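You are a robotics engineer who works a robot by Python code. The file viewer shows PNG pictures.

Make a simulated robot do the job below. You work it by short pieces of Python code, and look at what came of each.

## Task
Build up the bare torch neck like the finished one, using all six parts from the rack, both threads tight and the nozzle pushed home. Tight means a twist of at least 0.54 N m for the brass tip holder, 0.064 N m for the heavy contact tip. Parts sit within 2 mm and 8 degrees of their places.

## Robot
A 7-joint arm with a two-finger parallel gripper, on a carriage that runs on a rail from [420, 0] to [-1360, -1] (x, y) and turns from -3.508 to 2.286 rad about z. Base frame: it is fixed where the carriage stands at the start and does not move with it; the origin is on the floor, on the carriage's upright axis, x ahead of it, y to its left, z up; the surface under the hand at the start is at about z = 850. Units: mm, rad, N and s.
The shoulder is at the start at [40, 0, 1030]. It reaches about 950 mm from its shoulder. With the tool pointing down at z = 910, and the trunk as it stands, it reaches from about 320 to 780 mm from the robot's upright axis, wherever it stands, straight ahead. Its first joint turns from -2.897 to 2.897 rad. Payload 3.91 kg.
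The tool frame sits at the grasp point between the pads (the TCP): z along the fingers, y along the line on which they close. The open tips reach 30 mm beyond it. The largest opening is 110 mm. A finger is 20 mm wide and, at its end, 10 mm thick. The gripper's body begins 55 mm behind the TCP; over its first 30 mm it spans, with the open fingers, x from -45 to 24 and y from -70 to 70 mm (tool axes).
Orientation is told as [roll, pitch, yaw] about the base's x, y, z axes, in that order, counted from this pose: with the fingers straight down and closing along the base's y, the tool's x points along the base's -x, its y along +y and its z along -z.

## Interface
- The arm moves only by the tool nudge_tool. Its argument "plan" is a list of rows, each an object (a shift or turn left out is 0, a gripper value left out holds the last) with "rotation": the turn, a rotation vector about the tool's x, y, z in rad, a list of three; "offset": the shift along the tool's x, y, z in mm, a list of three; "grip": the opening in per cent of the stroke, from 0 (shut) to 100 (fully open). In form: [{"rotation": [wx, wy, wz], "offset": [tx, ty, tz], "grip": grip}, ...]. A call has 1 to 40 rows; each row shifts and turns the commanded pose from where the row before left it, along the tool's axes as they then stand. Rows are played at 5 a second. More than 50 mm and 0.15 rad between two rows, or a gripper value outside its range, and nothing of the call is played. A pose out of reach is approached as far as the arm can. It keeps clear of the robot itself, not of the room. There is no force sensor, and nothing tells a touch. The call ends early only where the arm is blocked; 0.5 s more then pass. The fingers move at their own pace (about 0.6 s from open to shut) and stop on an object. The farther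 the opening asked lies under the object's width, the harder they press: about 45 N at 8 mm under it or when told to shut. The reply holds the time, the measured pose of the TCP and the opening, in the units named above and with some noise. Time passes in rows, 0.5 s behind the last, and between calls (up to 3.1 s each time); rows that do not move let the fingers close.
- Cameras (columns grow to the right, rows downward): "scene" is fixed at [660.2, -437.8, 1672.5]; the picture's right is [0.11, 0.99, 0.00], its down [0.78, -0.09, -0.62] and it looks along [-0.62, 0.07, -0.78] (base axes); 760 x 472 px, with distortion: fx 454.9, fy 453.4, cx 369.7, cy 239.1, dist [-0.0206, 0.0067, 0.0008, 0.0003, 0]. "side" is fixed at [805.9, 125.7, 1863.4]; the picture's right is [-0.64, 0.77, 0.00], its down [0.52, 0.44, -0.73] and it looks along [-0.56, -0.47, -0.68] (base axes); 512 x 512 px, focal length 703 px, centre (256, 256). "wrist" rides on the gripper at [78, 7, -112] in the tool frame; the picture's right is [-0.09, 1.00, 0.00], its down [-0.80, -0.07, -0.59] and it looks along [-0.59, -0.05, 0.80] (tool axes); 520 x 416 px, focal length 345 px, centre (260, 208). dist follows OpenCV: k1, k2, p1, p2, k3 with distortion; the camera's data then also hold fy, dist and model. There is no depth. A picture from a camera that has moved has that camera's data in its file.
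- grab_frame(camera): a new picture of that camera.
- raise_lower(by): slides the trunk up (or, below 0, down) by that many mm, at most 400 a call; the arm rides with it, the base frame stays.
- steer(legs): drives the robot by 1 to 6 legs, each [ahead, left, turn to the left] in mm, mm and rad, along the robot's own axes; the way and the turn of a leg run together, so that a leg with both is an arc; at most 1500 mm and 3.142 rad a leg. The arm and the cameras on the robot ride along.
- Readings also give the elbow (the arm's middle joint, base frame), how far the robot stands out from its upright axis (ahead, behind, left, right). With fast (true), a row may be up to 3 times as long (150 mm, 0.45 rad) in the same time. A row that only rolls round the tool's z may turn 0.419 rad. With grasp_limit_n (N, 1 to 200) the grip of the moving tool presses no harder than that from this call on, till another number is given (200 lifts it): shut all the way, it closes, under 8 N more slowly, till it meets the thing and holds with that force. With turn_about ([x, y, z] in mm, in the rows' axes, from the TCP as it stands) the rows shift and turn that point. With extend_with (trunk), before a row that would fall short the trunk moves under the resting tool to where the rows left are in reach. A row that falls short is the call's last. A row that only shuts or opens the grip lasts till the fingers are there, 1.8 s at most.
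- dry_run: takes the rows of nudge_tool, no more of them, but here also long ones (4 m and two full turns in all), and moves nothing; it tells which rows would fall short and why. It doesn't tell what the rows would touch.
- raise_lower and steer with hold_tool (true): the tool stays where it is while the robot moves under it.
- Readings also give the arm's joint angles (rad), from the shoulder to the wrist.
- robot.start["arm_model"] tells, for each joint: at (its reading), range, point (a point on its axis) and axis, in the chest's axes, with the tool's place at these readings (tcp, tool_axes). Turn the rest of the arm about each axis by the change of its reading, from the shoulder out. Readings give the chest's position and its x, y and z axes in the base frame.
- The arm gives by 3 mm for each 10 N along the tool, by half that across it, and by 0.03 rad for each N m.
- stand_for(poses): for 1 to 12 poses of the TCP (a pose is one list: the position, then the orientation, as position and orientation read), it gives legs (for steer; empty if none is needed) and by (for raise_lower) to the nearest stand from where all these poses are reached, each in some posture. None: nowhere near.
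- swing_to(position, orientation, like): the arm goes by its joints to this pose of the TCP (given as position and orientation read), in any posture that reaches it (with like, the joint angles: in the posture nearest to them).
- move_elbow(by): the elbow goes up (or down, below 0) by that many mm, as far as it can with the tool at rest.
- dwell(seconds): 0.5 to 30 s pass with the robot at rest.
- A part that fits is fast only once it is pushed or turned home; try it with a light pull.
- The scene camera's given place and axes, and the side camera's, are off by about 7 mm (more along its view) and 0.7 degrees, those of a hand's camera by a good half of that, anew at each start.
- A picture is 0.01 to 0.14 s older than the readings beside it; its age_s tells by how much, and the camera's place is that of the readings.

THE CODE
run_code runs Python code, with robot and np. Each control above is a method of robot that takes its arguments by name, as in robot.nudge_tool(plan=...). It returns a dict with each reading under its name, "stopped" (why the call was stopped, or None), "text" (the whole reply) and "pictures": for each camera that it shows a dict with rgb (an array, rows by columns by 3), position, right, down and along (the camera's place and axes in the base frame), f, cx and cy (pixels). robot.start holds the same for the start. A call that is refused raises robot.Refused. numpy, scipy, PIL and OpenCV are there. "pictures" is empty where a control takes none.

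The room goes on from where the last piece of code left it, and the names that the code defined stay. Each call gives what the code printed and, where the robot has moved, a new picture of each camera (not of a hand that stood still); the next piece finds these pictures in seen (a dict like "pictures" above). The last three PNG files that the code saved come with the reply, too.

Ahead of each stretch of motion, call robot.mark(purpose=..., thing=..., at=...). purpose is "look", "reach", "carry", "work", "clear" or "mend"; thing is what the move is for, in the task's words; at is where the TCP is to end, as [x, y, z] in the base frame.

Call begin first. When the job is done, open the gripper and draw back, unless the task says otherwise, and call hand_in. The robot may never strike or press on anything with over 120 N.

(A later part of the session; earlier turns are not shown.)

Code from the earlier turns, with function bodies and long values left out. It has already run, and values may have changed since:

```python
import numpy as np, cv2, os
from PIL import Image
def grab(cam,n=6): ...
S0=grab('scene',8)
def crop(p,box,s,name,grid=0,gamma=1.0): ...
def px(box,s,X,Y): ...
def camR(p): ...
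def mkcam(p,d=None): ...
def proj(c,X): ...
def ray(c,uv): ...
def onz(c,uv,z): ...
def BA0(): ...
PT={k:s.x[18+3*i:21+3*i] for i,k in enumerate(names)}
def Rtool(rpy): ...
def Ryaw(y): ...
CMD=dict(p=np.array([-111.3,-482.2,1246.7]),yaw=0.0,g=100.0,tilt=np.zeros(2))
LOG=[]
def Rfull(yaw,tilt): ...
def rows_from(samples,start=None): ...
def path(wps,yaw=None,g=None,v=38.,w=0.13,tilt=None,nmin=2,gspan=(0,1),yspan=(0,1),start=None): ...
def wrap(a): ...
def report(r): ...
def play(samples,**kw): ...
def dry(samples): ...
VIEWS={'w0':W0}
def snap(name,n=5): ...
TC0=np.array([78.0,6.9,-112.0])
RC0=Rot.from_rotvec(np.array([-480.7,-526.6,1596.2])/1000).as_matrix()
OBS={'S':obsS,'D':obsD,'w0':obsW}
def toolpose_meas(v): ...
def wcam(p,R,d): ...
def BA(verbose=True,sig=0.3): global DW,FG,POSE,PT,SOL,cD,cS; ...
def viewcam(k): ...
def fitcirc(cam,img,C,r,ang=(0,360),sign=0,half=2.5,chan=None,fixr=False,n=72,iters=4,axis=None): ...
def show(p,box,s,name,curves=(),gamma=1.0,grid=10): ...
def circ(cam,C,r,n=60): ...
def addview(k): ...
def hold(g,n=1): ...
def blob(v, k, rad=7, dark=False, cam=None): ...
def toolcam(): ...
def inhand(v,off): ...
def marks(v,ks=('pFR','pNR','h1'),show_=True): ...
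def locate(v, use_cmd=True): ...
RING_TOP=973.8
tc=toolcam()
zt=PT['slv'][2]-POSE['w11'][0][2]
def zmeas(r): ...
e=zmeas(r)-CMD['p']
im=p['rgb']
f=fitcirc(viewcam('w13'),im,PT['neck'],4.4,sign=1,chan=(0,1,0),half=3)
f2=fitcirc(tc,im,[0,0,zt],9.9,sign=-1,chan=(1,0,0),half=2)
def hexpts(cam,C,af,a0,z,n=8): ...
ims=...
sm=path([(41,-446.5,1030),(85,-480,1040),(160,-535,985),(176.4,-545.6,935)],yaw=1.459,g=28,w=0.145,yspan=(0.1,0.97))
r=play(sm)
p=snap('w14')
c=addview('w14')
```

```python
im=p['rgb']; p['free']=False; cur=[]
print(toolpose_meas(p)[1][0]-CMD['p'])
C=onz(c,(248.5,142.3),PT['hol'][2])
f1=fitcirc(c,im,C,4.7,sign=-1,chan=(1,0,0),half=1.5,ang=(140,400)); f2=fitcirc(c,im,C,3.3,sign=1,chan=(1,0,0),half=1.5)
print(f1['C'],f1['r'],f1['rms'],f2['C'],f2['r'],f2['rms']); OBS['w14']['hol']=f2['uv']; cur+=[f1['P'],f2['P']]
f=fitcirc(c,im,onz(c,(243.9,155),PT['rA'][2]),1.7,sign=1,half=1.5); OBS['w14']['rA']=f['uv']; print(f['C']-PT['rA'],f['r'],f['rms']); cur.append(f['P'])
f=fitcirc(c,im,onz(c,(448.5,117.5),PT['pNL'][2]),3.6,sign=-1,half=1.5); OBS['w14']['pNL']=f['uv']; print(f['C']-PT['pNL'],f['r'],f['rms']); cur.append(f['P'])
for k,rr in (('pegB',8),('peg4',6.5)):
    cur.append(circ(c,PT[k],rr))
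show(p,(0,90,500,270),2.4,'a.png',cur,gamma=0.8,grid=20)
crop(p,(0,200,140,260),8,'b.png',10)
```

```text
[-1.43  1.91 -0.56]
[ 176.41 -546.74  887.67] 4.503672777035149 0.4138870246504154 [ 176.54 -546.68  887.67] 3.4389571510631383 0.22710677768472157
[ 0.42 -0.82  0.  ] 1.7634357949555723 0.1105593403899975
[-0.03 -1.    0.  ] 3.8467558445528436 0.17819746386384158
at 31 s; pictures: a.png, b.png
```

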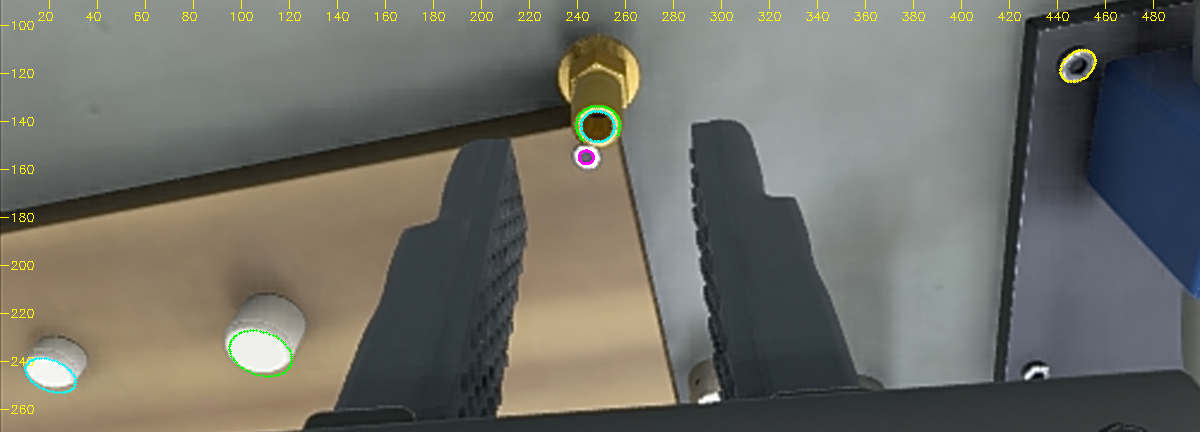

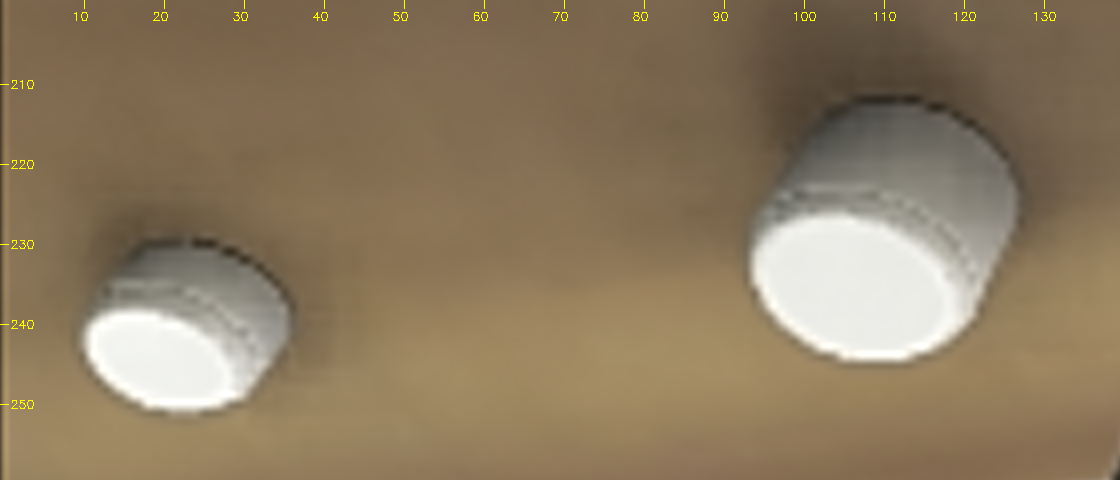

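```python
OBS['w14']['pegB']=px((0,200),8,853,287); OBS['w14']['peg4']=px((0,200),8,160,359)
OBS['w12']['hol']=np.array([163.2,239.6])
for k in ('w5','w12','w10'): VIEWS[k]['free']=False
BA(); tc=toolcam(); c=viewcam('w14')
H=PT['hol']
for z in (860,862,864,866):
    f=fitcirc(c,im,[*H[:2],z],8.8,ang=[(-60,25),(150,240)],sign=-1,chan=(1,0,-1),half=2.5); print(z,f['C']-H,f['r'],f['rms'])
for z in (868,870,872):
    V=np.array([onz(c,uv,z) for uv in [(238.2,122.6),(248.1,116.8),(258.7,121.2),(259.8,134.0)]])-H
    print(z,V[:,:2].ravel(),np.linalg.norm(V[:,:2],axis=1),np.degrees(np.arctan2(V[:,1],V[:,0])))
```

```text
cost 86.9 n 359 DW [-0.78  2.51  1.46  3.8   6.01  5.68] sd [0.33 0.22 0.66 1.14 1.16 1.11] fg [-0.33  1.04 -0.04]
neck [  39.75 -445.68  990.38] sd [0.4  0.18 0.79] maxres (0.48, 'w6')
pFR [  13.96 -425.93  860.59] sd [0.36 0.26 0.85] maxres (0.21, 'w7')
pNR [  65.89 -425.89  860.59] sd [0.39 0.25 0.85] maxres (0.21, 'S')
pNL [  66.23 -525.61  860.56] sd [0.52 0.4  0.86] maxres (0.3, 'D')
noz [ 120.69 -414.83  924.94] sd [0.44 0.3  0.83] maxres (0.28, 'w0')
dif [ 161.92 -434.53  866.03] sd [0.44 0.3  0.83] maxres (0.18, 'w0')
hol [ 175.9  -545.54  887.76] sd [0.39 0.31 0.77] maxres (0.28, 'S')
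rA [ 183.1  -527.43  864.6 ] sd [0.39 0.31 0.73] maxres (0.3, 'D')
rB [ 182.98 -383.71  864.61] sd [0.45 0.34 0.74] maxres (0.19, 'S')
h1 [ 215.11 -495.7   863.78] sd [0.44 0.31 0.76] maxres (0.31, 'w5')
pegS [ 214.69 -415.59  870.85] sd [0.47 0.35 0.85] maxres (0.21, 'w0')
pegB [ 279.84 -495.49  877.51] sd [0.44 0.34 0.81] maxres (0.53, 'D')
pegM [ 279.66 -415.58  869.46] sd [0.35 0.31 0.77] maxres (0.15, 'w1')
peg4 [ 344.93 -495.32  871.27] sd [0.48 0.38 0.83] maxres (0.09, 'D')
h2 [ 344.78 -415.53  863.74] sd [0.42 0.3  0.76] maxres (0.09, 'S')
rC [ 377.31 -526.86  864.61] sd [0.4  0.41 0.75] maxres (0.18, 'S')
rD [ 376.94 -383.27  864.59] sd [0.4  0.27 0.73] maxres (0.18, 'D')
slv [ 410.08 -465.03  865.41] sd [0.47 0.34 0.9 ] maxres (0.15, 'D')
red [ 307.09 -336.56  859.21] sd [0.41 0.25 0.84] maxres (0.17, 'D')
tip [ 306.34 -620.89  886.08] sd [1.06 1.04 2.06] maxres (0.09, 'S')
samp [-281.77 -557.12 1048.54] sd [2.76 1.29 2.22] maxres (0.06, 'S')
w0 pose-cmd [-0.17  0.49 -0.06] [0.11 0.26 0.74]
w1 pose-cmd [-0.19 -0.54  0.22] [-3.43 -3.25 -1.3 ]
w2 pose-cmd [ 0.41 -0.88 -0.32] [2.45 0.58 1.2 ]
w3 pose-cmd [-0.1  -0.68 -0.37] [ 1.98 -0.35  0.25]
w4 pose-cmd [-0.2  -0.05 -0.65] [ 1.93 -1.15  0.4 ]
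w5 pose-cmd [-0.88  0.07 -2.41] [ 2.25 -1.4   0.26]
w6 pose-cmd [ 0.05 -0.22 -0.68] [ 1.18 -0.6   0.86]
w7 pose-cmd [-0.34  0.13  0.28] [ 1.47 -1.06  0.26]
w8 pose-cmd [-0.48 -0.16  0.79] [ 1.09 -1.18  0.78]
w9 pose-cmd [-0.65  0.02  2.75] [-2.58 -2.29  0.65]
w10 pose-cmd [-1.07  1.16 -0.58] [ 3.52  5.44 -0.39]
w11 pose-cmd [-0.46  0.67 -0.66] [ 1.27  0.05 -0.38]
w12 pose-cmd [0.02 0.97 0.1 ] [ 1.42 -2.16 -0.04]
w13 pose-cmd [0.41 0.66 3.19] [-3.27 -0.6  -0.4 ]
w14 pose-cmd [-1.76  2.76 -0.23] [1.56 0.9  4.  ]
860 [  0.27   0.58 -27.76] 9.54804643837404 0.1035113473537614
862 [  0.06  -0.21 -25.76] 9.447977915511848 0.10676548509538299
864 [ -0.15  -1.   -23.76] 9.3441029596469 0.10676545426789978
866 [ -0.35  -1.8  -21.76] 9.244200047211907 0.10883599814074081
868 [ 5.33 -3.23 -0.6  -5.35 -5.66 -1.81 -4.8   5.56] [6.23 5.38 5.94 7.34] [ -31.19  -96.35 -162.26  130.8 ]
870 [ 5.06 -4.02 -0.8  -6.11 -5.8  -2.62 -4.96  4.67] [6.46 6.17 6.37 6.81] [ -38.45  -97.46 -155.74  136.71]
872 [ 4.79 -4.81 -1.01 -6.88 -5.95 -3.42 -5.11  3.78] [6.78 6.95 6.87 6.36] [ -45.12  -98.32 -150.11  143.53]
at 31 s; pictures: none, as the robot has not moved
```

```python
robot.mark(purpose='reach',thing='brass tip holder',at=[176,-545.6,894])
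r=play(path([(176.3,-546.3,915),(176.2,-546.2,897)],v=12,yaw=1.432,g=21))
p=snap('w15'); p['free']=False; c=addview('w15'); im=p['rgb']; cur=[]
f2=fitcirc(c,im,PT['hol'],3.4,sign=1,chan=(1,0,0),half=3); print(f2['C']-PT['hol'],f2['r'],f2['rms']); OBS['w15']['hol']=f2['uv']; cur.append(f2['P'])
f=fitcirc(c,im,PT['pNL'],3.8,sign=-1,half=3); print(f['C']-PT['pNL'],f['r'],f['rms']); OBS['w15']['pNL']=f['uv']; cur.append(f['P'])
locate('w15'); c=viewcam('w15')
show(p,(200,120,310,230),9,'a.png',cur+[hexpts(c,PT['hol'],11.2,np.radians(-8),871),circ(c,[*PT['hol'][:2],861.6],9.5)],gamma=0.8)
```

```text
t 32.0 stopped None pos [ 176.2 -546.8  897.8] err [ 0.  -0.6  0.8] roterr(mrad) [ 0.14  0.99 -2.  ] width 23.9 j [1.543, 0.686, 0.307, 1.607, -0.25, 0.888, -2.574]
w15 cam in tool [  78.63    9.06 -109.19] rot [-482.93 -529.67 1595.21]
[-0.3  -1.09  0.  ] 3.4609661458040817 0.41016487161227105
[-0.29 -1.02  0.  ] 3.8279528793520408 0.2583507015418589
w15 pose [ 175.55 -545.75  896.71] -cmd [-0.65  0.45 -0.29] rot-cmd [ 1.71  0.23 -1.81] sd [0.05 0.1  0.14] cost 8.0
at 32 s; pictures: scene, wrist, side, a.png
```

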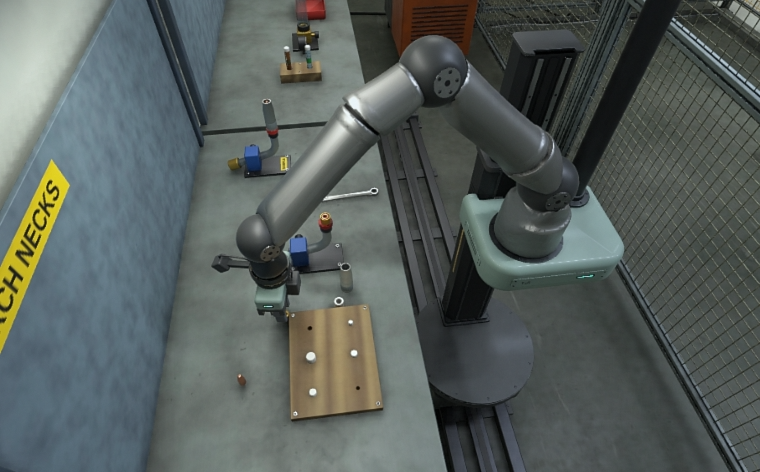

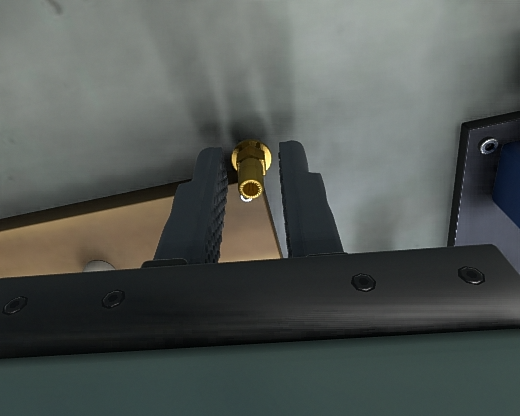

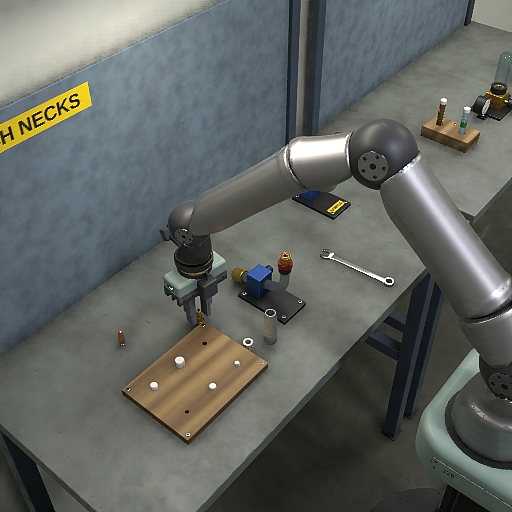

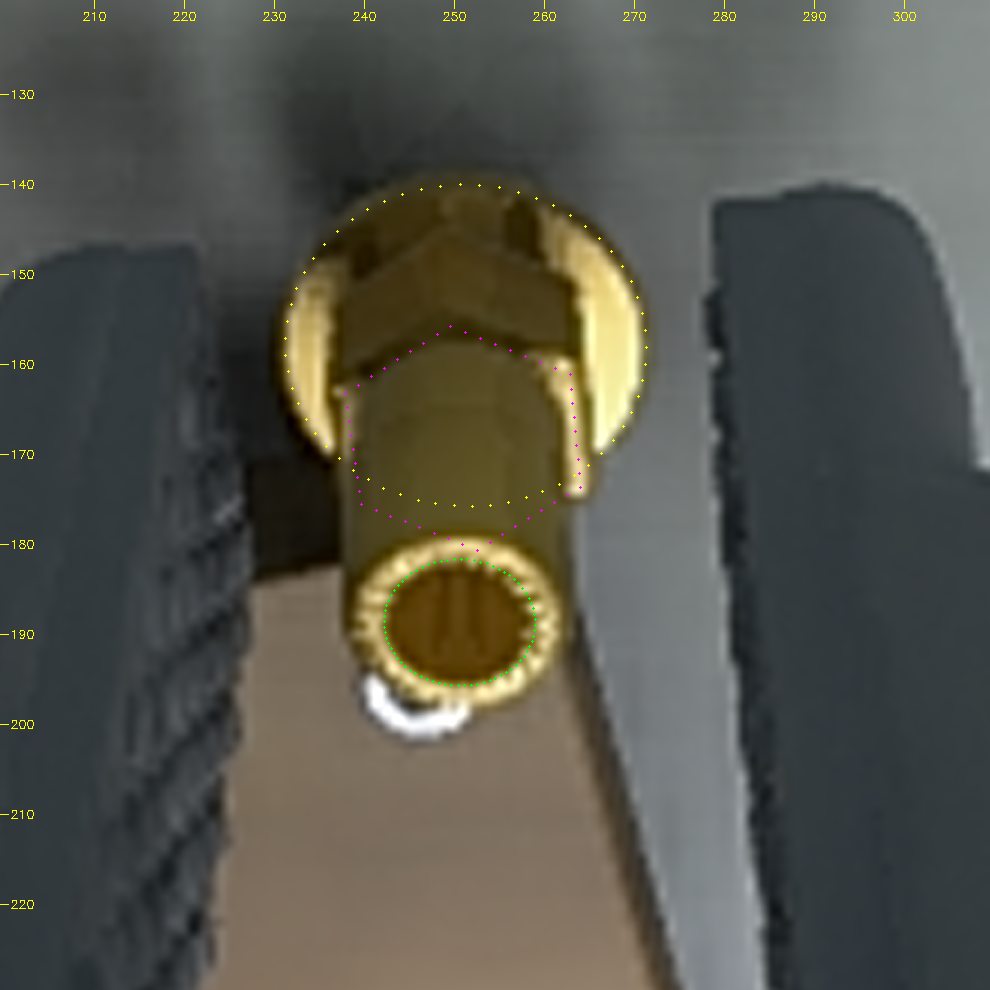

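```python
sm=path([(176.55,-546.05,894.2)],nmin=2,g=17)
sm.append(dict(sm[-1])); sm.append(dict(sm[-1],g=0))
r=play(sm,grasp_limit_n=30)
p=snap('w16'); p['free']=False; c=addview('w16'); im=p['rgb']; cur=[]
f=fitcirc(c,im,PT['pNL'],3.8,sign=-1,half=3); print(f['C']-PT['pNL'],f['r'],f['rms']); OBS['w16']['pNL']=f['uv']; cur.append(f['P'])
f2=fitcirc(c,im,PT['hol'],3.4,sign=1,chan=(1,0,0),half=3); OBS['w16']['hol']=f2['uv']
locate('w16'); c=viewcam('w16')
zt=PT['hol'][2]-POSE['w16'][0][2]
f2=fitcirc(tc,im,[0,0,zt],3.4,sign=1,chan=(1,0,0),half=3); print('top in hand',f2['C'],f2['r'],f2['rms'])
f3=fitcirc(tc,im,[0,0,zt-26.2],9.5,ang=(125,235),sign=-1,chan=(1,0,-1),half=3,fixr=True); print('flange in hand',f3['C'],f3['r'],f3['rms'])
show(p,(200,120,310,230),9,'a.png',[f2['P'],f3['P']],gamma=0.8)
```

```text
t 33.2 stopped None pos [ 176.9 -546.6  893.3] err [ 0.35 -0.55 -0.9 ] roterr(mrad) [ 0.14  0.99 -2.  ] width 13.6 j [1.541, 0.691, 0.305, 1.609, -0.251, 0.881, -2.571]
w16 cam in tool [  77.32    8.34 -111.09] rot [-481.85 -527.73 1595.19]
[ 0.5  -0.89  0.  ] 3.8300271296925734 0.19815365097108426
w16 pose [ 176.2  -545.58  893.59] -cmd [-0.35  0.47 -0.61] rot-cmd [ 0.75  0.58 -1.3 ] sd [0.05 0.1  0.14] cost 3.1
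top in hand [-0.06  0.31 -5.84] 3.524445256491585 0.39468010402355586
flange in hand [ -0.61   0.04 -32.04] 9.5 0.3224848520838115
at 33 s; pictures: scene, wrist, side, a.png
```

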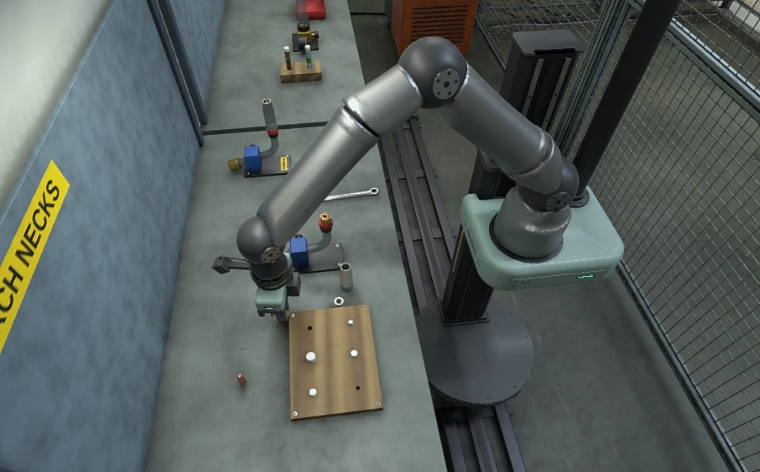

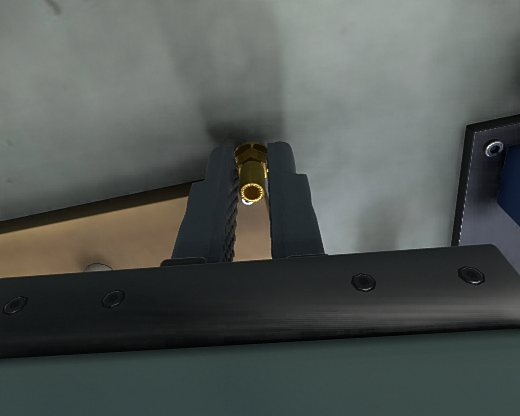

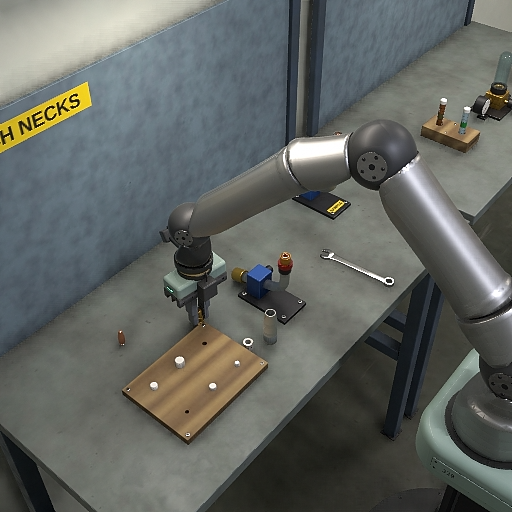

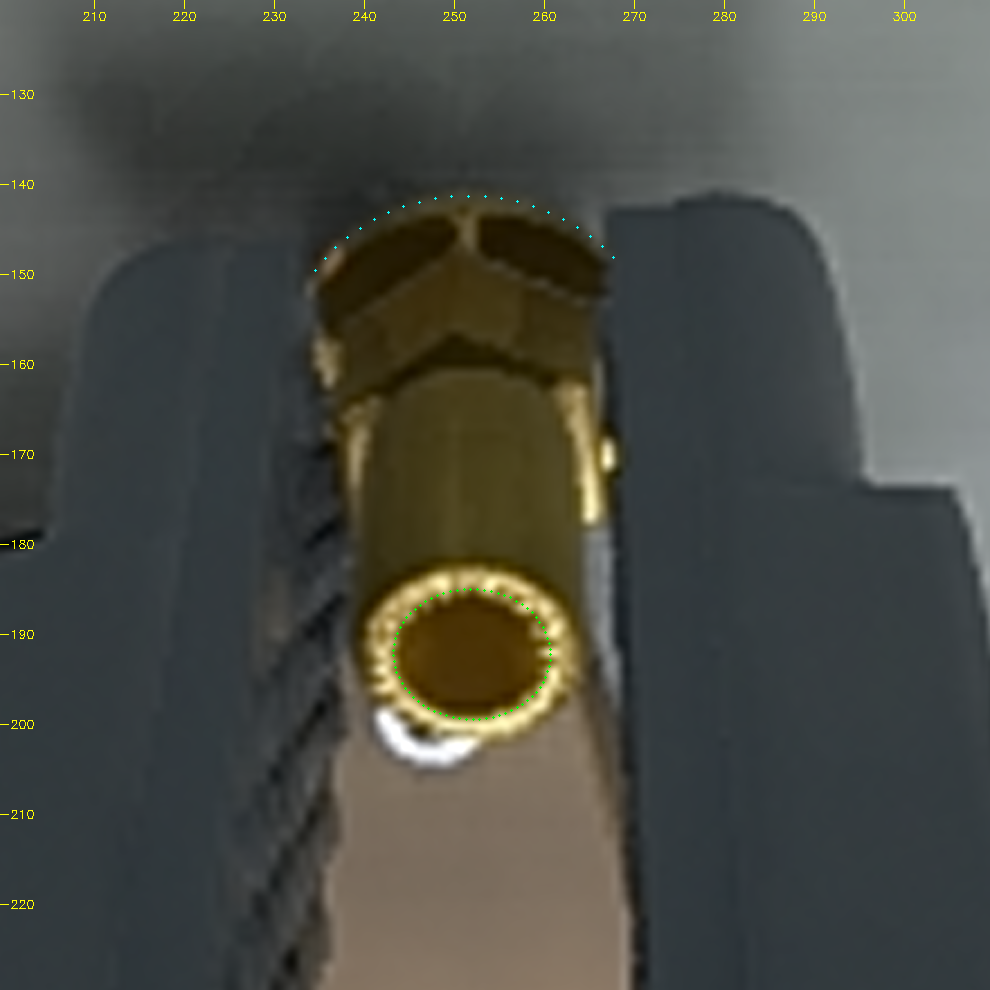

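```python
q=grab('wrist',5)
print(q['position'],p['position'])
a=show(p,(220,130,285,210),8,None,gamma=0.6); b=show(q,(220,130,285,210),8,None,gamma=0.6)
Image.fromarray(np.hstack([a,b])).save('a.png')
print(LOG[-1][1]['text'])
```

```text
[ 157.9 -622.  1004.4] [ 157.9 -622.  1004.4]
t: 33.2
position: [176.9, -546.6, 893.3]
orientation: [0.001, 0.0, 1.43]
width: 13.6
joint angles: [1.541, 0.691, 0.305, 1.609, -0.251, 0.881, -2.571]
elbow: [60.4, -269.7, 1300.3]
joints allow a turn about the tool's z of: [6.283, -0.873]
trunk travel left (down, up): [-475.0, 115.0]
robot x, y, heading: [1.2, 4.1, 0.001]
stands out: [630.0, 1570.0, 220.0, 649.0]
chest position: [-0.2, -0.0, 1029.8]
chest axes: [[1.0, 0.0, 0.0], [0.0, 1.0, 0.0], [0.0, 0.0, 1.0]]
at 33 s; pictures: a.png
```

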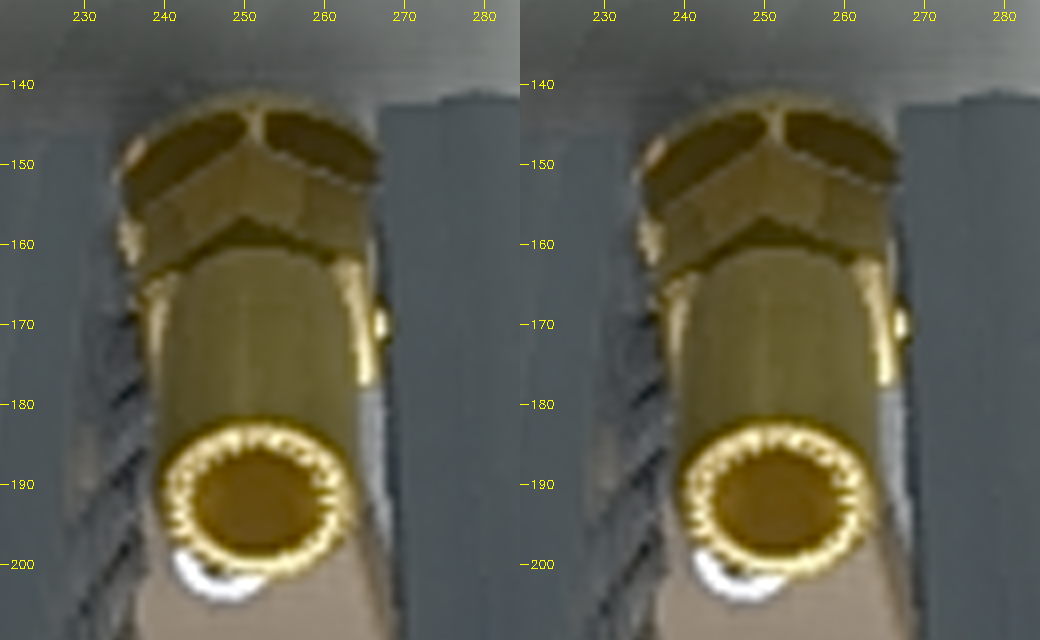

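```python
robot.mark(purpose='carry',thing='brass tip holder',at=[39.8,-445.7,1030])
sm=path([(176,-546.5,925),(135,-515,1025),(62,-462,1062),(41,-446.6,1054),(39.8,-445.8,1038)],v=34,yaw=1.1,yspan=(0.1,0.8))
print(len(sm)); r=play(sm)
p=snap('w17'); p['free']=False; cur=marks('w17',('pFR','pNR')); c=viewcam('w17'); im=p['rgb']
f2=fitcirc(tc,im,[0,0,zt],3.4,sign=1,chan=(1,0,0),half=3); print('top in hand',f2['C'],f2['r'],f2['rms'])
show(p,(190,60,330,220),6,'a.png',cur+[f2['P'],circ(c,PT['neck'],6.7),circ(c,[*PT['neck'][:2],RING_TOP],13.6)],gamma=0.7)
```

```text
11
t 35.9 stopped None pos [  39.  -446.  1037.9] err [-0.8 -0.2 -0.1] roterr(mrad) [-3.14 -1.77  5.  ] width 13.6 j [1.77, 0.213, 0.223, 1.897, -0.054, 1.033, -2.628]
w17 cam in tool [  76.8     7.28 -111.27] rot [-482.77 -526.92 1597.6 ]
  w17 pFR [ 0.48 -0.45  0.  ] 3.88 0.16 ok
  w17 pNR [ 0.11 -0.35  0.  ] 1.63 0.64 DROP
top in hand [-0.34  0.38 -5.84] 3.6238707739811087 0.5495353178558112
at 36 s; pictures: scene, wrist, side, a.png
```

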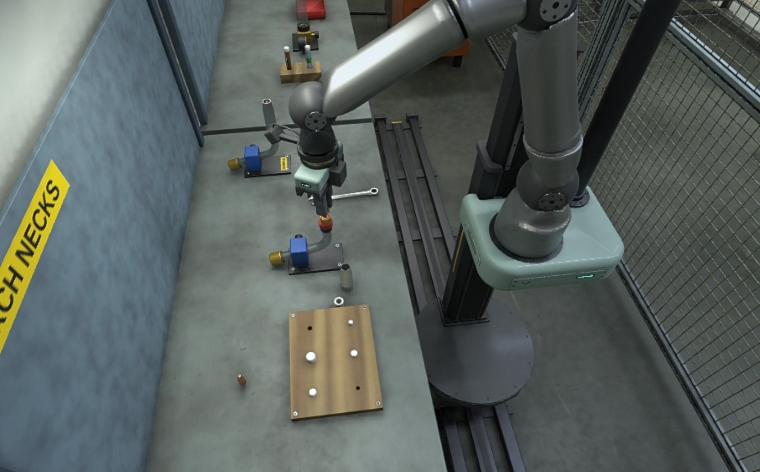

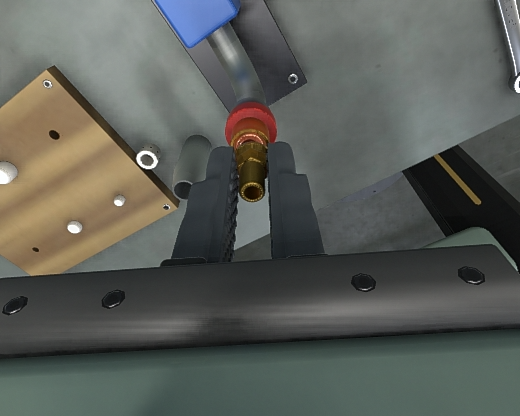

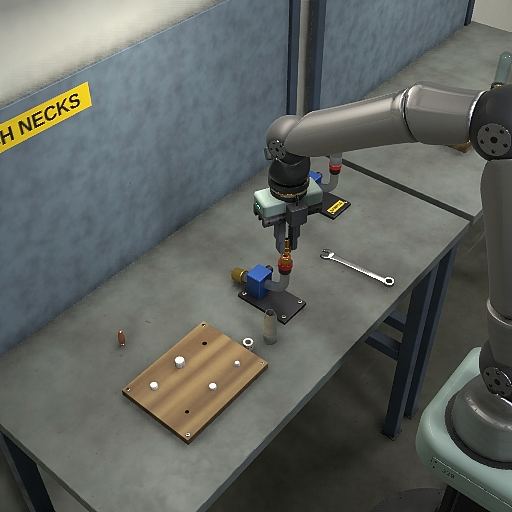

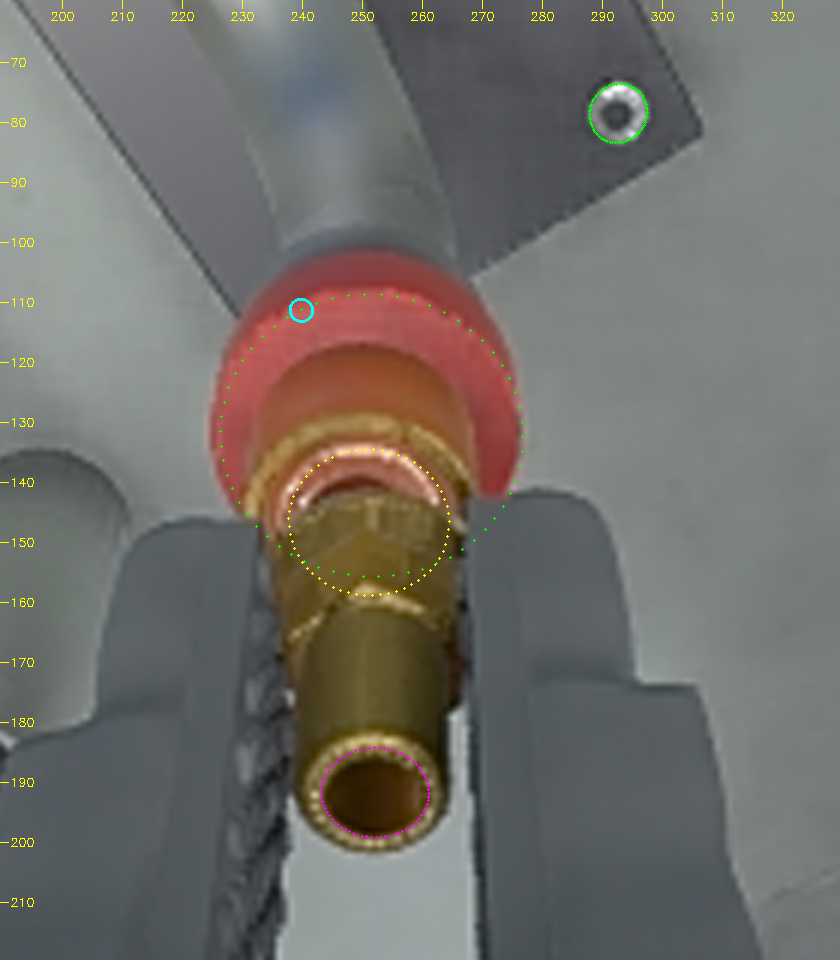

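```python
def addmarks(v,ks,verbose=True):
    c=viewcam(v); im=VIEWS[v]['rgb']; cur=[]
    spec={'dif':(5.7,1,2.5),'h1':(4.3,1,2.5),'h2':(3.4,1,2.5),'pFR':(3.7,-1,2.5),'pNR':(3.7,-1,2.5),'pNL':(3.7,-1,2.5),'pFL':(3.7,-1,2.5),'rA':(1.7,1,1.8),'rB':(1.7,1,1.8),'rC':(1.7,1,1.8),'rD':(1.7,1,1.8),'noz':(8.6,1,2.5)}
    for k in ks:
        uv=proj(c,PT[k])
        if not(8<uv[0]<512 and 6<uv[1]<272-uv[0]*0.055): continue
        rr,sg,h=spec[k]
        try: f=fitcirc(c,im,PT[k],rr,sign=sg,half=h)
        except Exception as e: continue
        ok=f['rms']<0.3 and abs(f['r']-rr)<0.4 and np.linalg.norm(f['C']-PT[k])<2.5
        if verbose: print(' ',k,(f['C']-PT[k])[:2],round(f['r'],2),round(f['rms'],2),'ok' if ok else 'drop')
        if ok: OBS[v][k]=f['uv']; cur.append(f['P'])
    return cur
cur=addmarks('w17',('pFR','h1','h2','dif','rA','rB'))
locate('w17'); c=viewcam('w17')
a0=np.degrees(1.1)+180
f=fitcirc(c,im,PT['neck'],6.7,ang=(a0-65,a0+65),sign=-1,chan=(0,1,0),half=2,fixr=True); print('rim',f['C']-PT['neck'],f['rms'])
g=fitcirc(c,im,[*PT['neck'][:2],RING_TOP],13.75,ang=[(a0-110,a0-70),(a0+70,a0+110)],sign=-1,chan=(1,-1,0),half=2,fixr=True); print('ring',g['C']-PT['neck'],g['rms'])
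f1=fitcirc(tc,im,[0,0,zt-0.6],5.3,ang=(-100,100),sign=1,chan=(0,0,1),half=2); print('top outer',f1['C'],f1['r'],f1['rms'])
print('stub',inhand('w17',[-0.1,0.2,-42.6])-PT['neck'])
show(p,(215,100,290,210),9,'a.png',[f['P'],f1['P'],circ(c,PT['neck'],4.4),circ(tc,[-0.1,0.2,zt-26.2],9.5)],gamma=0.7)
```

```text
pFR [ 0.48 -0.45] 3.88 0.16 ok
  h1 [ 0.93 -0.51] 4.41 0.13 ok
  h2 [ 1.89 -0.37] 3.37 0.11 ok
  dif [ 0.82 -0.37] 5.9 0.19 ok
  rA [ 1.   -0.94] 1.74 0.15 ok
  rB [1.74 0.21] 2.52 0.15 drop
w17 pose [  38.83 -444.7  1036.76] -cmd [-0.97  1.1  -1.24] rot-cmd [-2.11 -0.86  4.6 ] sd [0.14 0.15 0.2 ] cost 8.3
rim [-0.14 -0.42  0.  ] 0.16136756265283092
ring [ -0.6   -0.79 -16.58] 0.43372169955673145
top outer [-0.25  0.19 -6.44] 5.320510470235255 0.1046505789625428
stub [-1.1   0.88  3.79]
at 36 s; pictures: a.png
```

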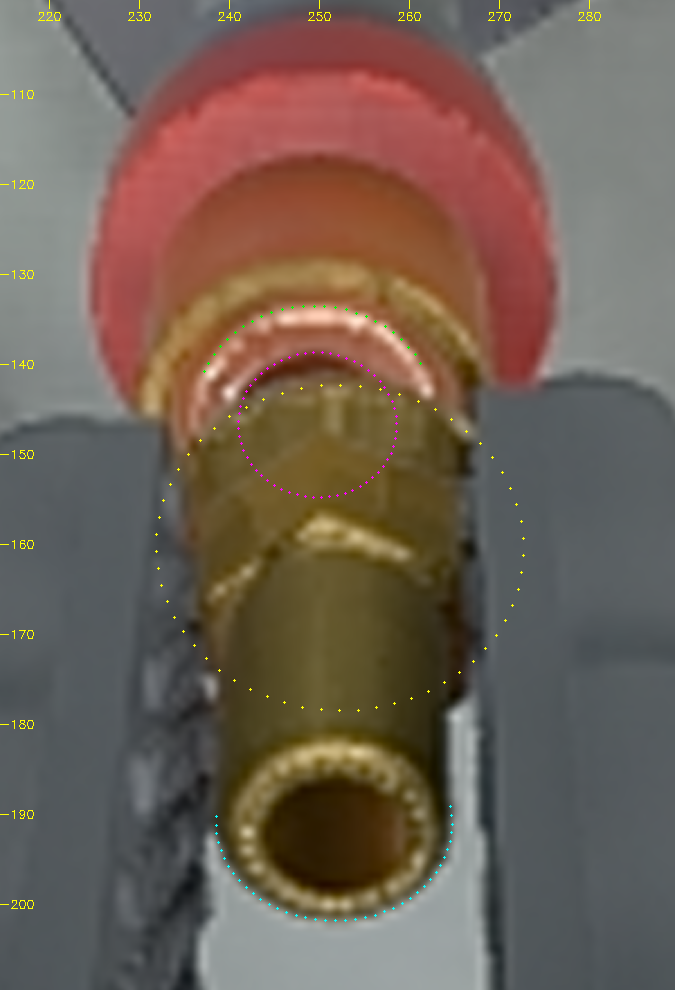

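```python
def check(v,off,ks=('pFR','pNR','h1','h2','dif','rA'),verbose=False):
    p=snap(v); p['free']=False; addview(v)
    cur=addmarks(v,ks,False); locate(v); cur=addmarks(v,ks,verbose); locate(v)
    print(v,list(OBS[v]),'part-neck',inhand(v,off)-PT['neck'])
    return p,cur
r=play(path([(40.5,-446.6,1035.3)],nmin=3))
p,cur=check('w18',[-0.2,0.2,-42.6]); c=viewcam('w18'); im=p['rgb']
f=fitcirc(c,im,PT['neck'],6.7,ang=(a0-55,a0+55),sign=-1,chan=(0,1,0),half=2,fixr=True); print('rim',f['C']-PT['neck'],f['rms'])
show(p,(215,100,290,210),9,'a.png',[f['P'],circ(c,PT['neck'],4.4),circ(tc,[-0.1,0.2,zt-26.2],9.5)],gamma=0.7)
```

```text
t 36.7 stopped None pos [  40.6 -446.6 1036.1] err [0.1 0.  0.8] roterr(mrad) [-3.14 -1.77  5.  ] width 13.6 j [1.766, 0.22, 0.223, 1.897, -0.056, 1.03, -2.623]
w18 cam in tool [  77.83    8.   -109.97] rot [-483.92 -524.8  1596.83]
w18 pose [  40.09 -446.14 1034.84] -cmd [-0.41  0.46 -0.46] rot-cmd [-2.02 -0.29  5.08] sd [0.14 0.15 0.2 ] cost 8.4
w18 pose [  40.09 -446.14 1034.84] -cmd [-0.41  0.46 -0.46] rot-cmd [-2.02 -0.3   5.09] sd [0.14 0.15 0.2 ] cost 8.5
w18 ['pFR', 'h1', 'h2', 'dif', 'rA'] part-neck [ 0.09 -0.64  1.86]
rim [-0.12 -0.4   0.  ] 0.4300793169086977
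at 37 s; pictures: scene, wrist, side, a.png
```

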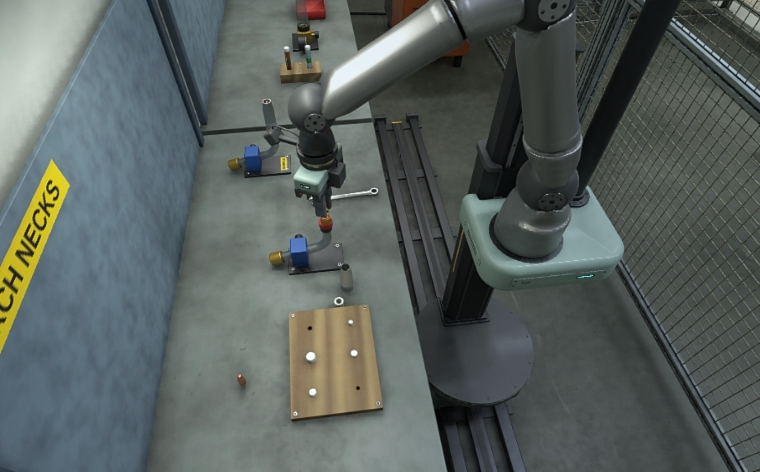

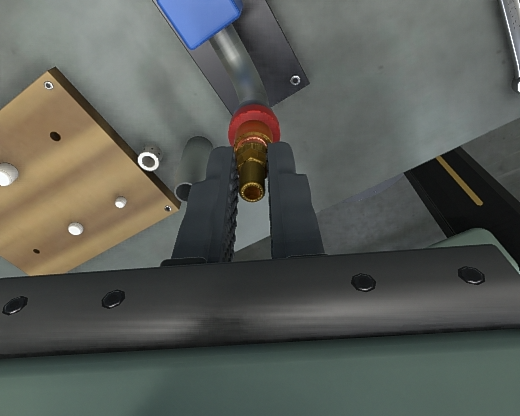

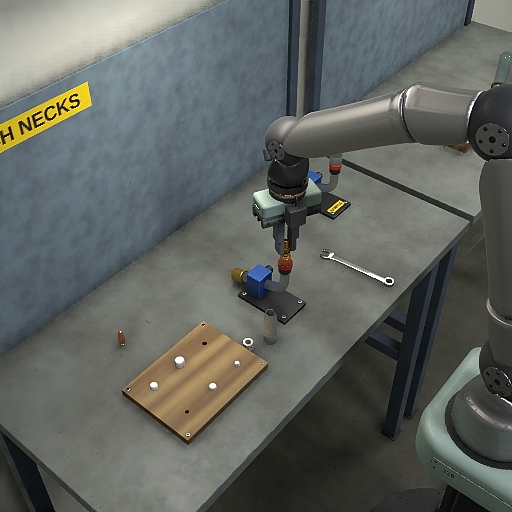

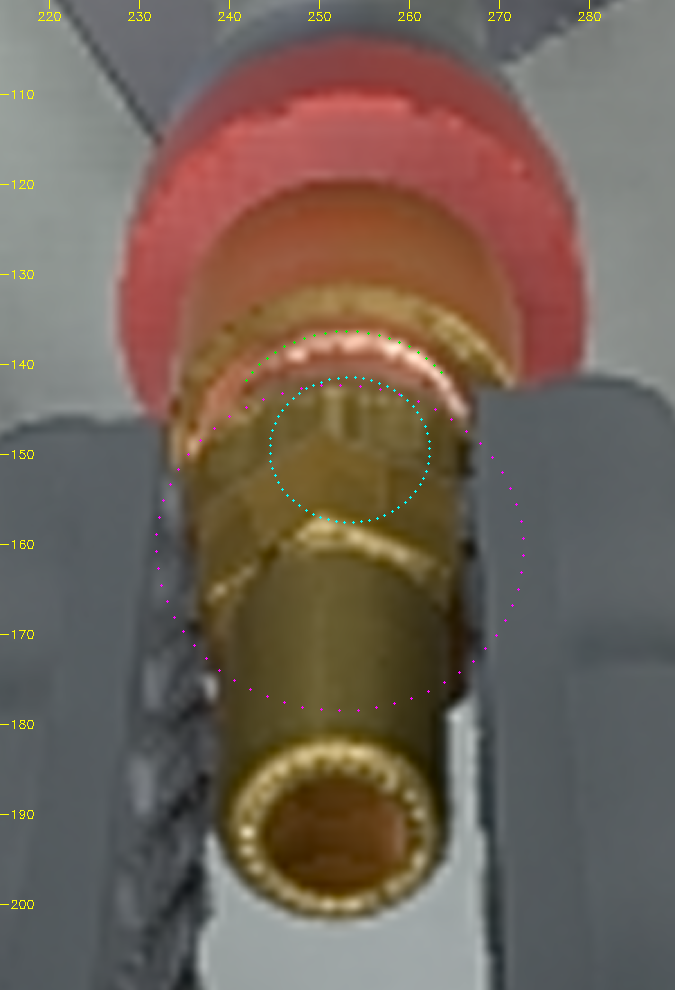

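```python
r=play(path([(40.3,-446.25,1033.5),(40.2,-446.2,1028)],v=2.2))
p,cur=check('w19',[-0.2,0.2,-42.6]); c=viewcam('w19'); im=p['rgb']
f1=fitcirc(tc,im,[0,0,zt-0.6],5.3,ang=(-100,100),sign=1,chan=(0,0,1),half=2); print('top outer',f1['C'],f1['r'],f1['rms'])
show(p,(215,100,290,210),9,'a.png',[f1['P']],gamma=0.7)
```

```text
t 37.9 stopped None pos [  40.5 -445.8 1030.8] err [0.3 0.4 2.8] roterr(mrad) [-5.36  0.47  5.  ] width 13.6 j [1.763, 0.222, 0.222, 1.908, -0.059, 1.011, -2.62]
w19 cam in tool [  78.12    6.9  -111.02] rot [-481.33 -525.17 1599.24]
w19 pose [  40.21 -445.7  1030.01] -cmd [0.01 0.5  2.01] rot-cmd [-5.23  1.96  4.24] sd [0.14 0.14 0.2 ] cost 8.3
w19 pose [  40.21 -445.7  1030.01] -cmd [0.01 0.5  2.01] rot-cmd [-5.23  1.98  4.25] sd [0.14 0.14 0.2 ] cost 8.3
w19 ['pFR', 'h1', 'h2', 'dif', 'rA'] part-neck [ 0.12 -0.33 -2.96]
top outer [-0.76  0.18 -6.44] 5.29877138275656 0.12512362441792815
at 38 s; pictures: scene, wrist, side, a.png
```

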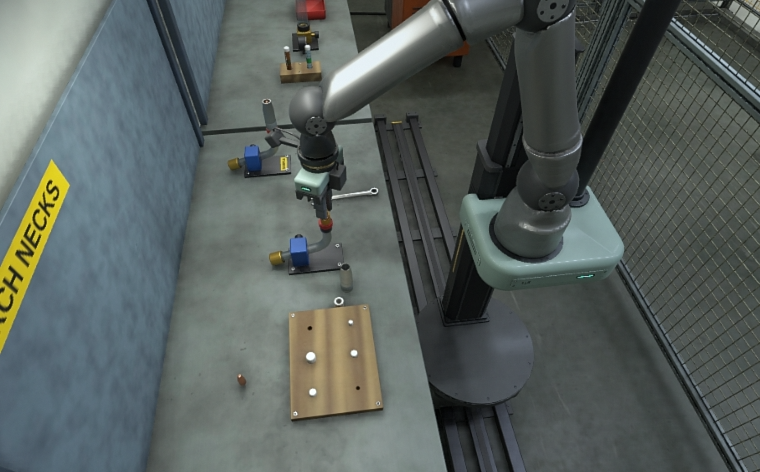

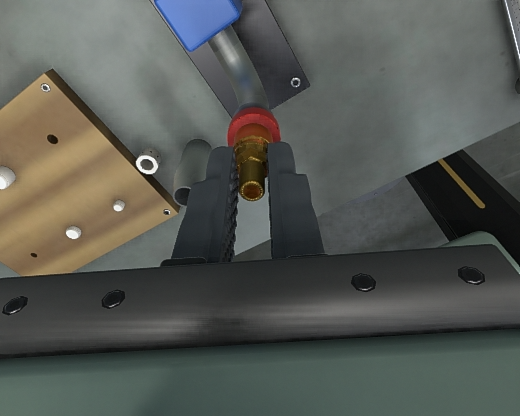

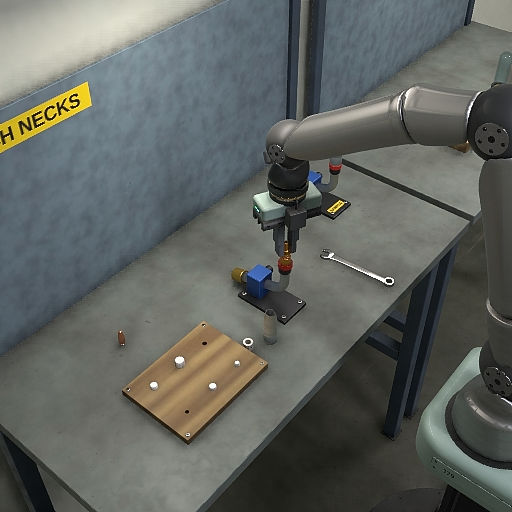

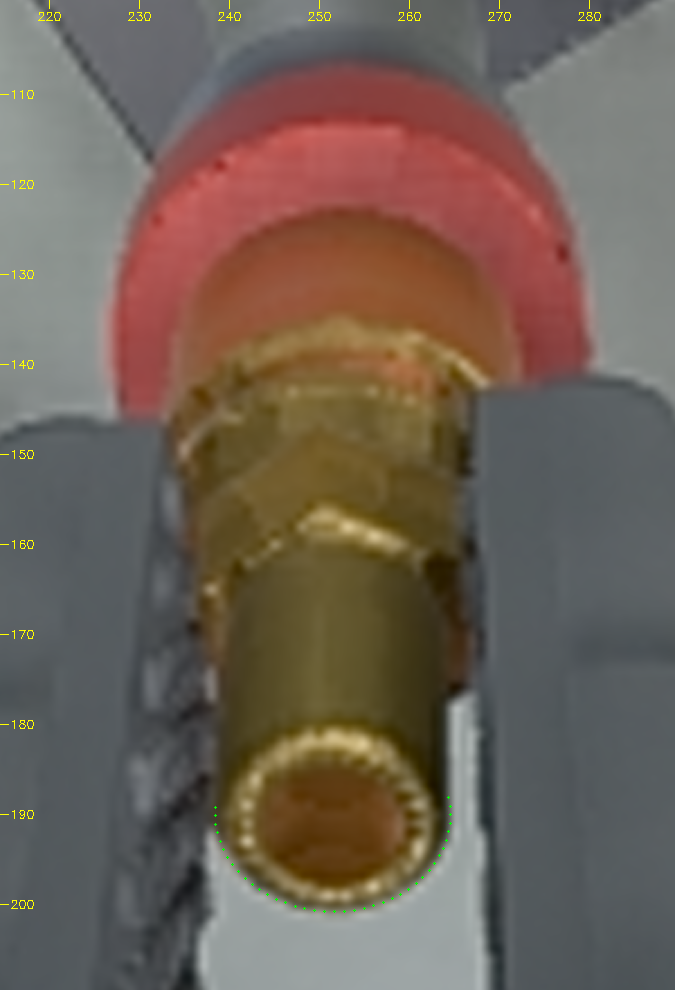

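```python
def turn(dyaw,dz=0,w=0.36,xy=None,g=None):
    tgt=CMD['p']+[0,0,dz]
    if xy is not None: tgt[:2]=xy
    n=2
    while True:
        t=(np.arange(n)+0.5)/n; a=min(0.5,1.5/n); sp=np.sin(np.minimum(1,np.minimum(t,1-t)/a)*np.pi/2); s=np.cumsum(sp)/sp.sum()
        if np.diff(np.r_[0,s]).max()*abs(dyaw)<=w: break
        n+=1
    return [dict(p=CMD['p']+(tgt-CMD['p'])*a,yaw=CMD['yaw']+dyaw*a,g=CMD['g'] if g is None else g,tilt=CMD['tilt'].copy()) for a in s]
robot.mark(purpose='work',thing='brass tip holder',at=[40,-446,1026])
ALLM=('pFR','pNR','pNL','h1','h2','dif','rA','noz')
try:
    r=play(turn(-2.618,-0.5,xy=(40.0,-446.0)))
except robot.Refused as e:
    print('refused',e)
p,cur=check('w20',[-0.2,0.2,-42.6],ALLM,True); c=viewcam('w20'); im=p['rgb']
f1=fitcirc(tc,im,[0,0,zt-0.6],5.3,ang=(-100,100),sign=1,chan=(0,0,1),half=2); print('top outer',f1['C'],f1['r'],f1['rms'])
show(p,(215,100,290,210),9,'a.png',[f1['P']],gamma=0.7)
```

```text
t 40.1 stopped None pos [  40.1 -445.3 1029.9] err [0.1 0.7 2.4] roterr(mrad) [-3.99 -0.21 -2.  ] width 13.6 j [1.459, 0.22, -0.127, 1.909, 0.033, 1.009, -0.082]
w20 cam in tool [  78.66    5.92 -110.12] rot [-482.49 -526.56 1593.09]
w20 pose [  40.05 -445.59 1030.  ] -cmd [0.05 0.41 2.5 ] rot-cmd [-4.75 -0.25  1.18] sd [0.13 0.14 0.22] cost 11.1
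  pFR [0.03 0.13] 3.6 0.17 ok
  pNR [0.08 0.06] 3.59 0.22 ok
  pNL [ 2.81 -0.87] 4.37 0.95 drop
  h1 [-0.07 -0.16] 4.42 0.1 ok
  dif [-0.02 -0.04] 5.83 0.19 ok
  rA [-0.16 -1.43] 2.58 0.48 drop
  noz [0.41 0.09] 7.94 0.21 drop
w20 pose [  40.05 -445.59 1030.01] -cmd [0.05 0.41 2.51] rot-cmd [-4.75 -0.26  1.16] sd [0.13 0.14 0.22] cost 11.0
w20 ['pFR', 'pNR', 'h1', 'dif'] part-neck [ 0.5   0.1  -2.97]
top outer [-0.38  0.06 -6.44] 5.13129285706151 0.42525595157086266
at 40 s; pictures: scene, wrist, side, a.png
```

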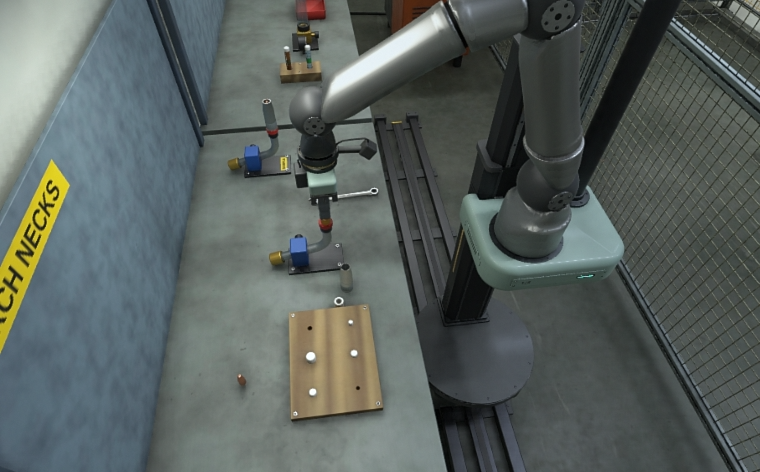

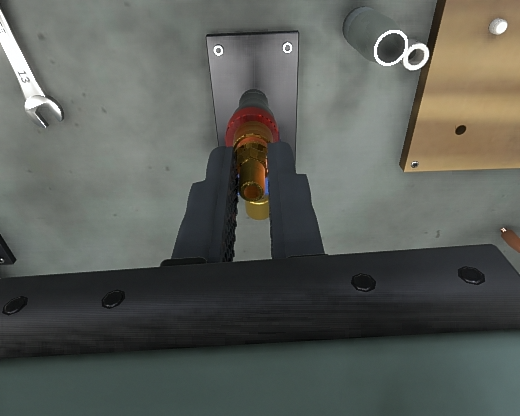

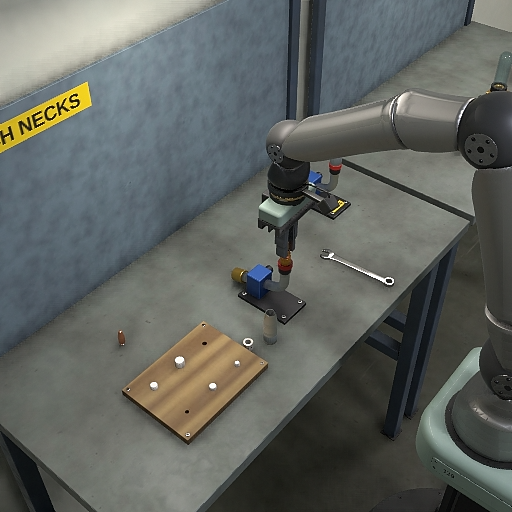

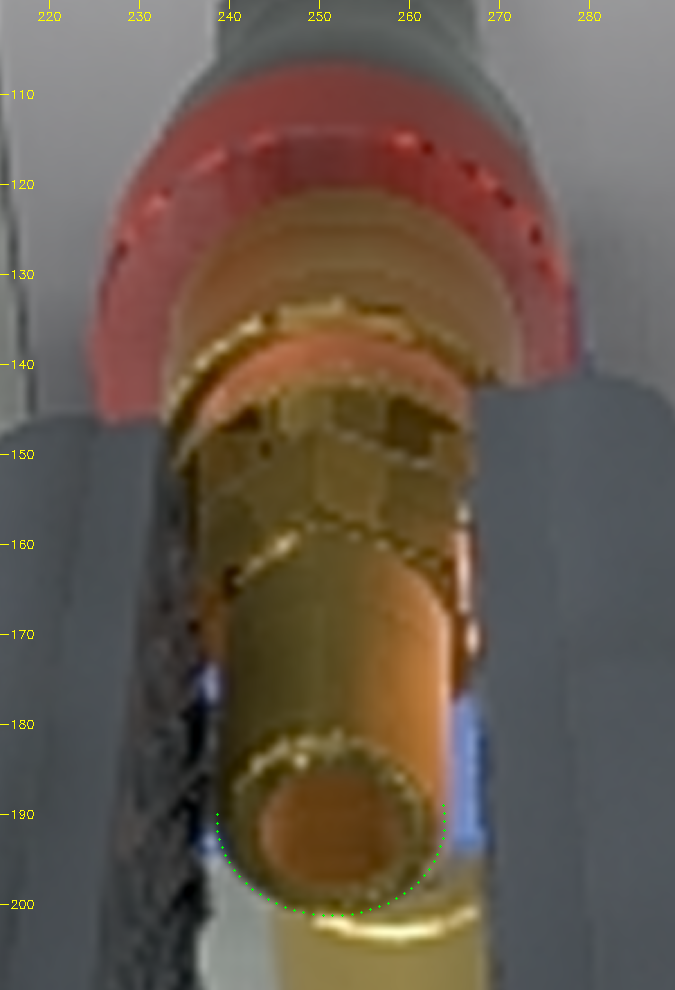

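```python
r=play(turn(-2.618,-0.3,xy=(39.9,-446.0)))
p,cur=check('w21',[-0.2,0.2,-42.6],ALLM,True); c=viewcam('w21'); im=p['rgb']
f1=fitcirc(tc,im,[0,0,zt-0.6],5.3,ang=(-100,100),sign=1,chan=(0,0,1),half=2); print('top outer',f1['C'],f1['r'],f1['rms'])
show(p,(215,100,290,210),9,'a.png',[f1['P']],gamma=0.7)
crop(seen['side'],(265,225,310,285),14,'b.png',10)
```

```text
t 42.3 stopped None pos [  40.2 -445.7 1029.4] err [0.3 0.3 2.2] roterr(mrad) [-2.51 -1.64  5.81] width 13.6 j [1.192, 0.241, -0.436, 1.908, 0.12, 1.018, 2.452]
w21 cam in tool [  78.04    7.81 -110.97] rot [-482.78 -525.49 1599.15]
w21 pose [  40.07 -445.65 1028.99] -cmd [0.17 0.35 1.79] rot-cmd [-3.   -0.4   4.71] sd [0.16 0.25 0.61] cost 4.2
  pFR [-0.43 -0.04] 3.53 0.83 drop
  pNR [-0.01 -0.01] 3.87 0.27 ok
  dif [-0.23 -0.12] 5.8 0.48 drop
  noz [ 0.29 -0.18] 8.02 0.14 drop
w21 pose [  40.07 -445.65 1028.99] -cmd [0.17 0.35 1.79] rot-cmd [-3.   -0.4   4.71] sd [0.16 0.25 0.61] cost 4.2
w21 ['pNR'] part-neck [ 0.29 -0.38 -3.98]
top outer [-0.44  0.21 -6.44] 5.2505448286369605 0.25585405818401424
at 42 s; pictures: scene, wrist, side, a.png, b.png
```

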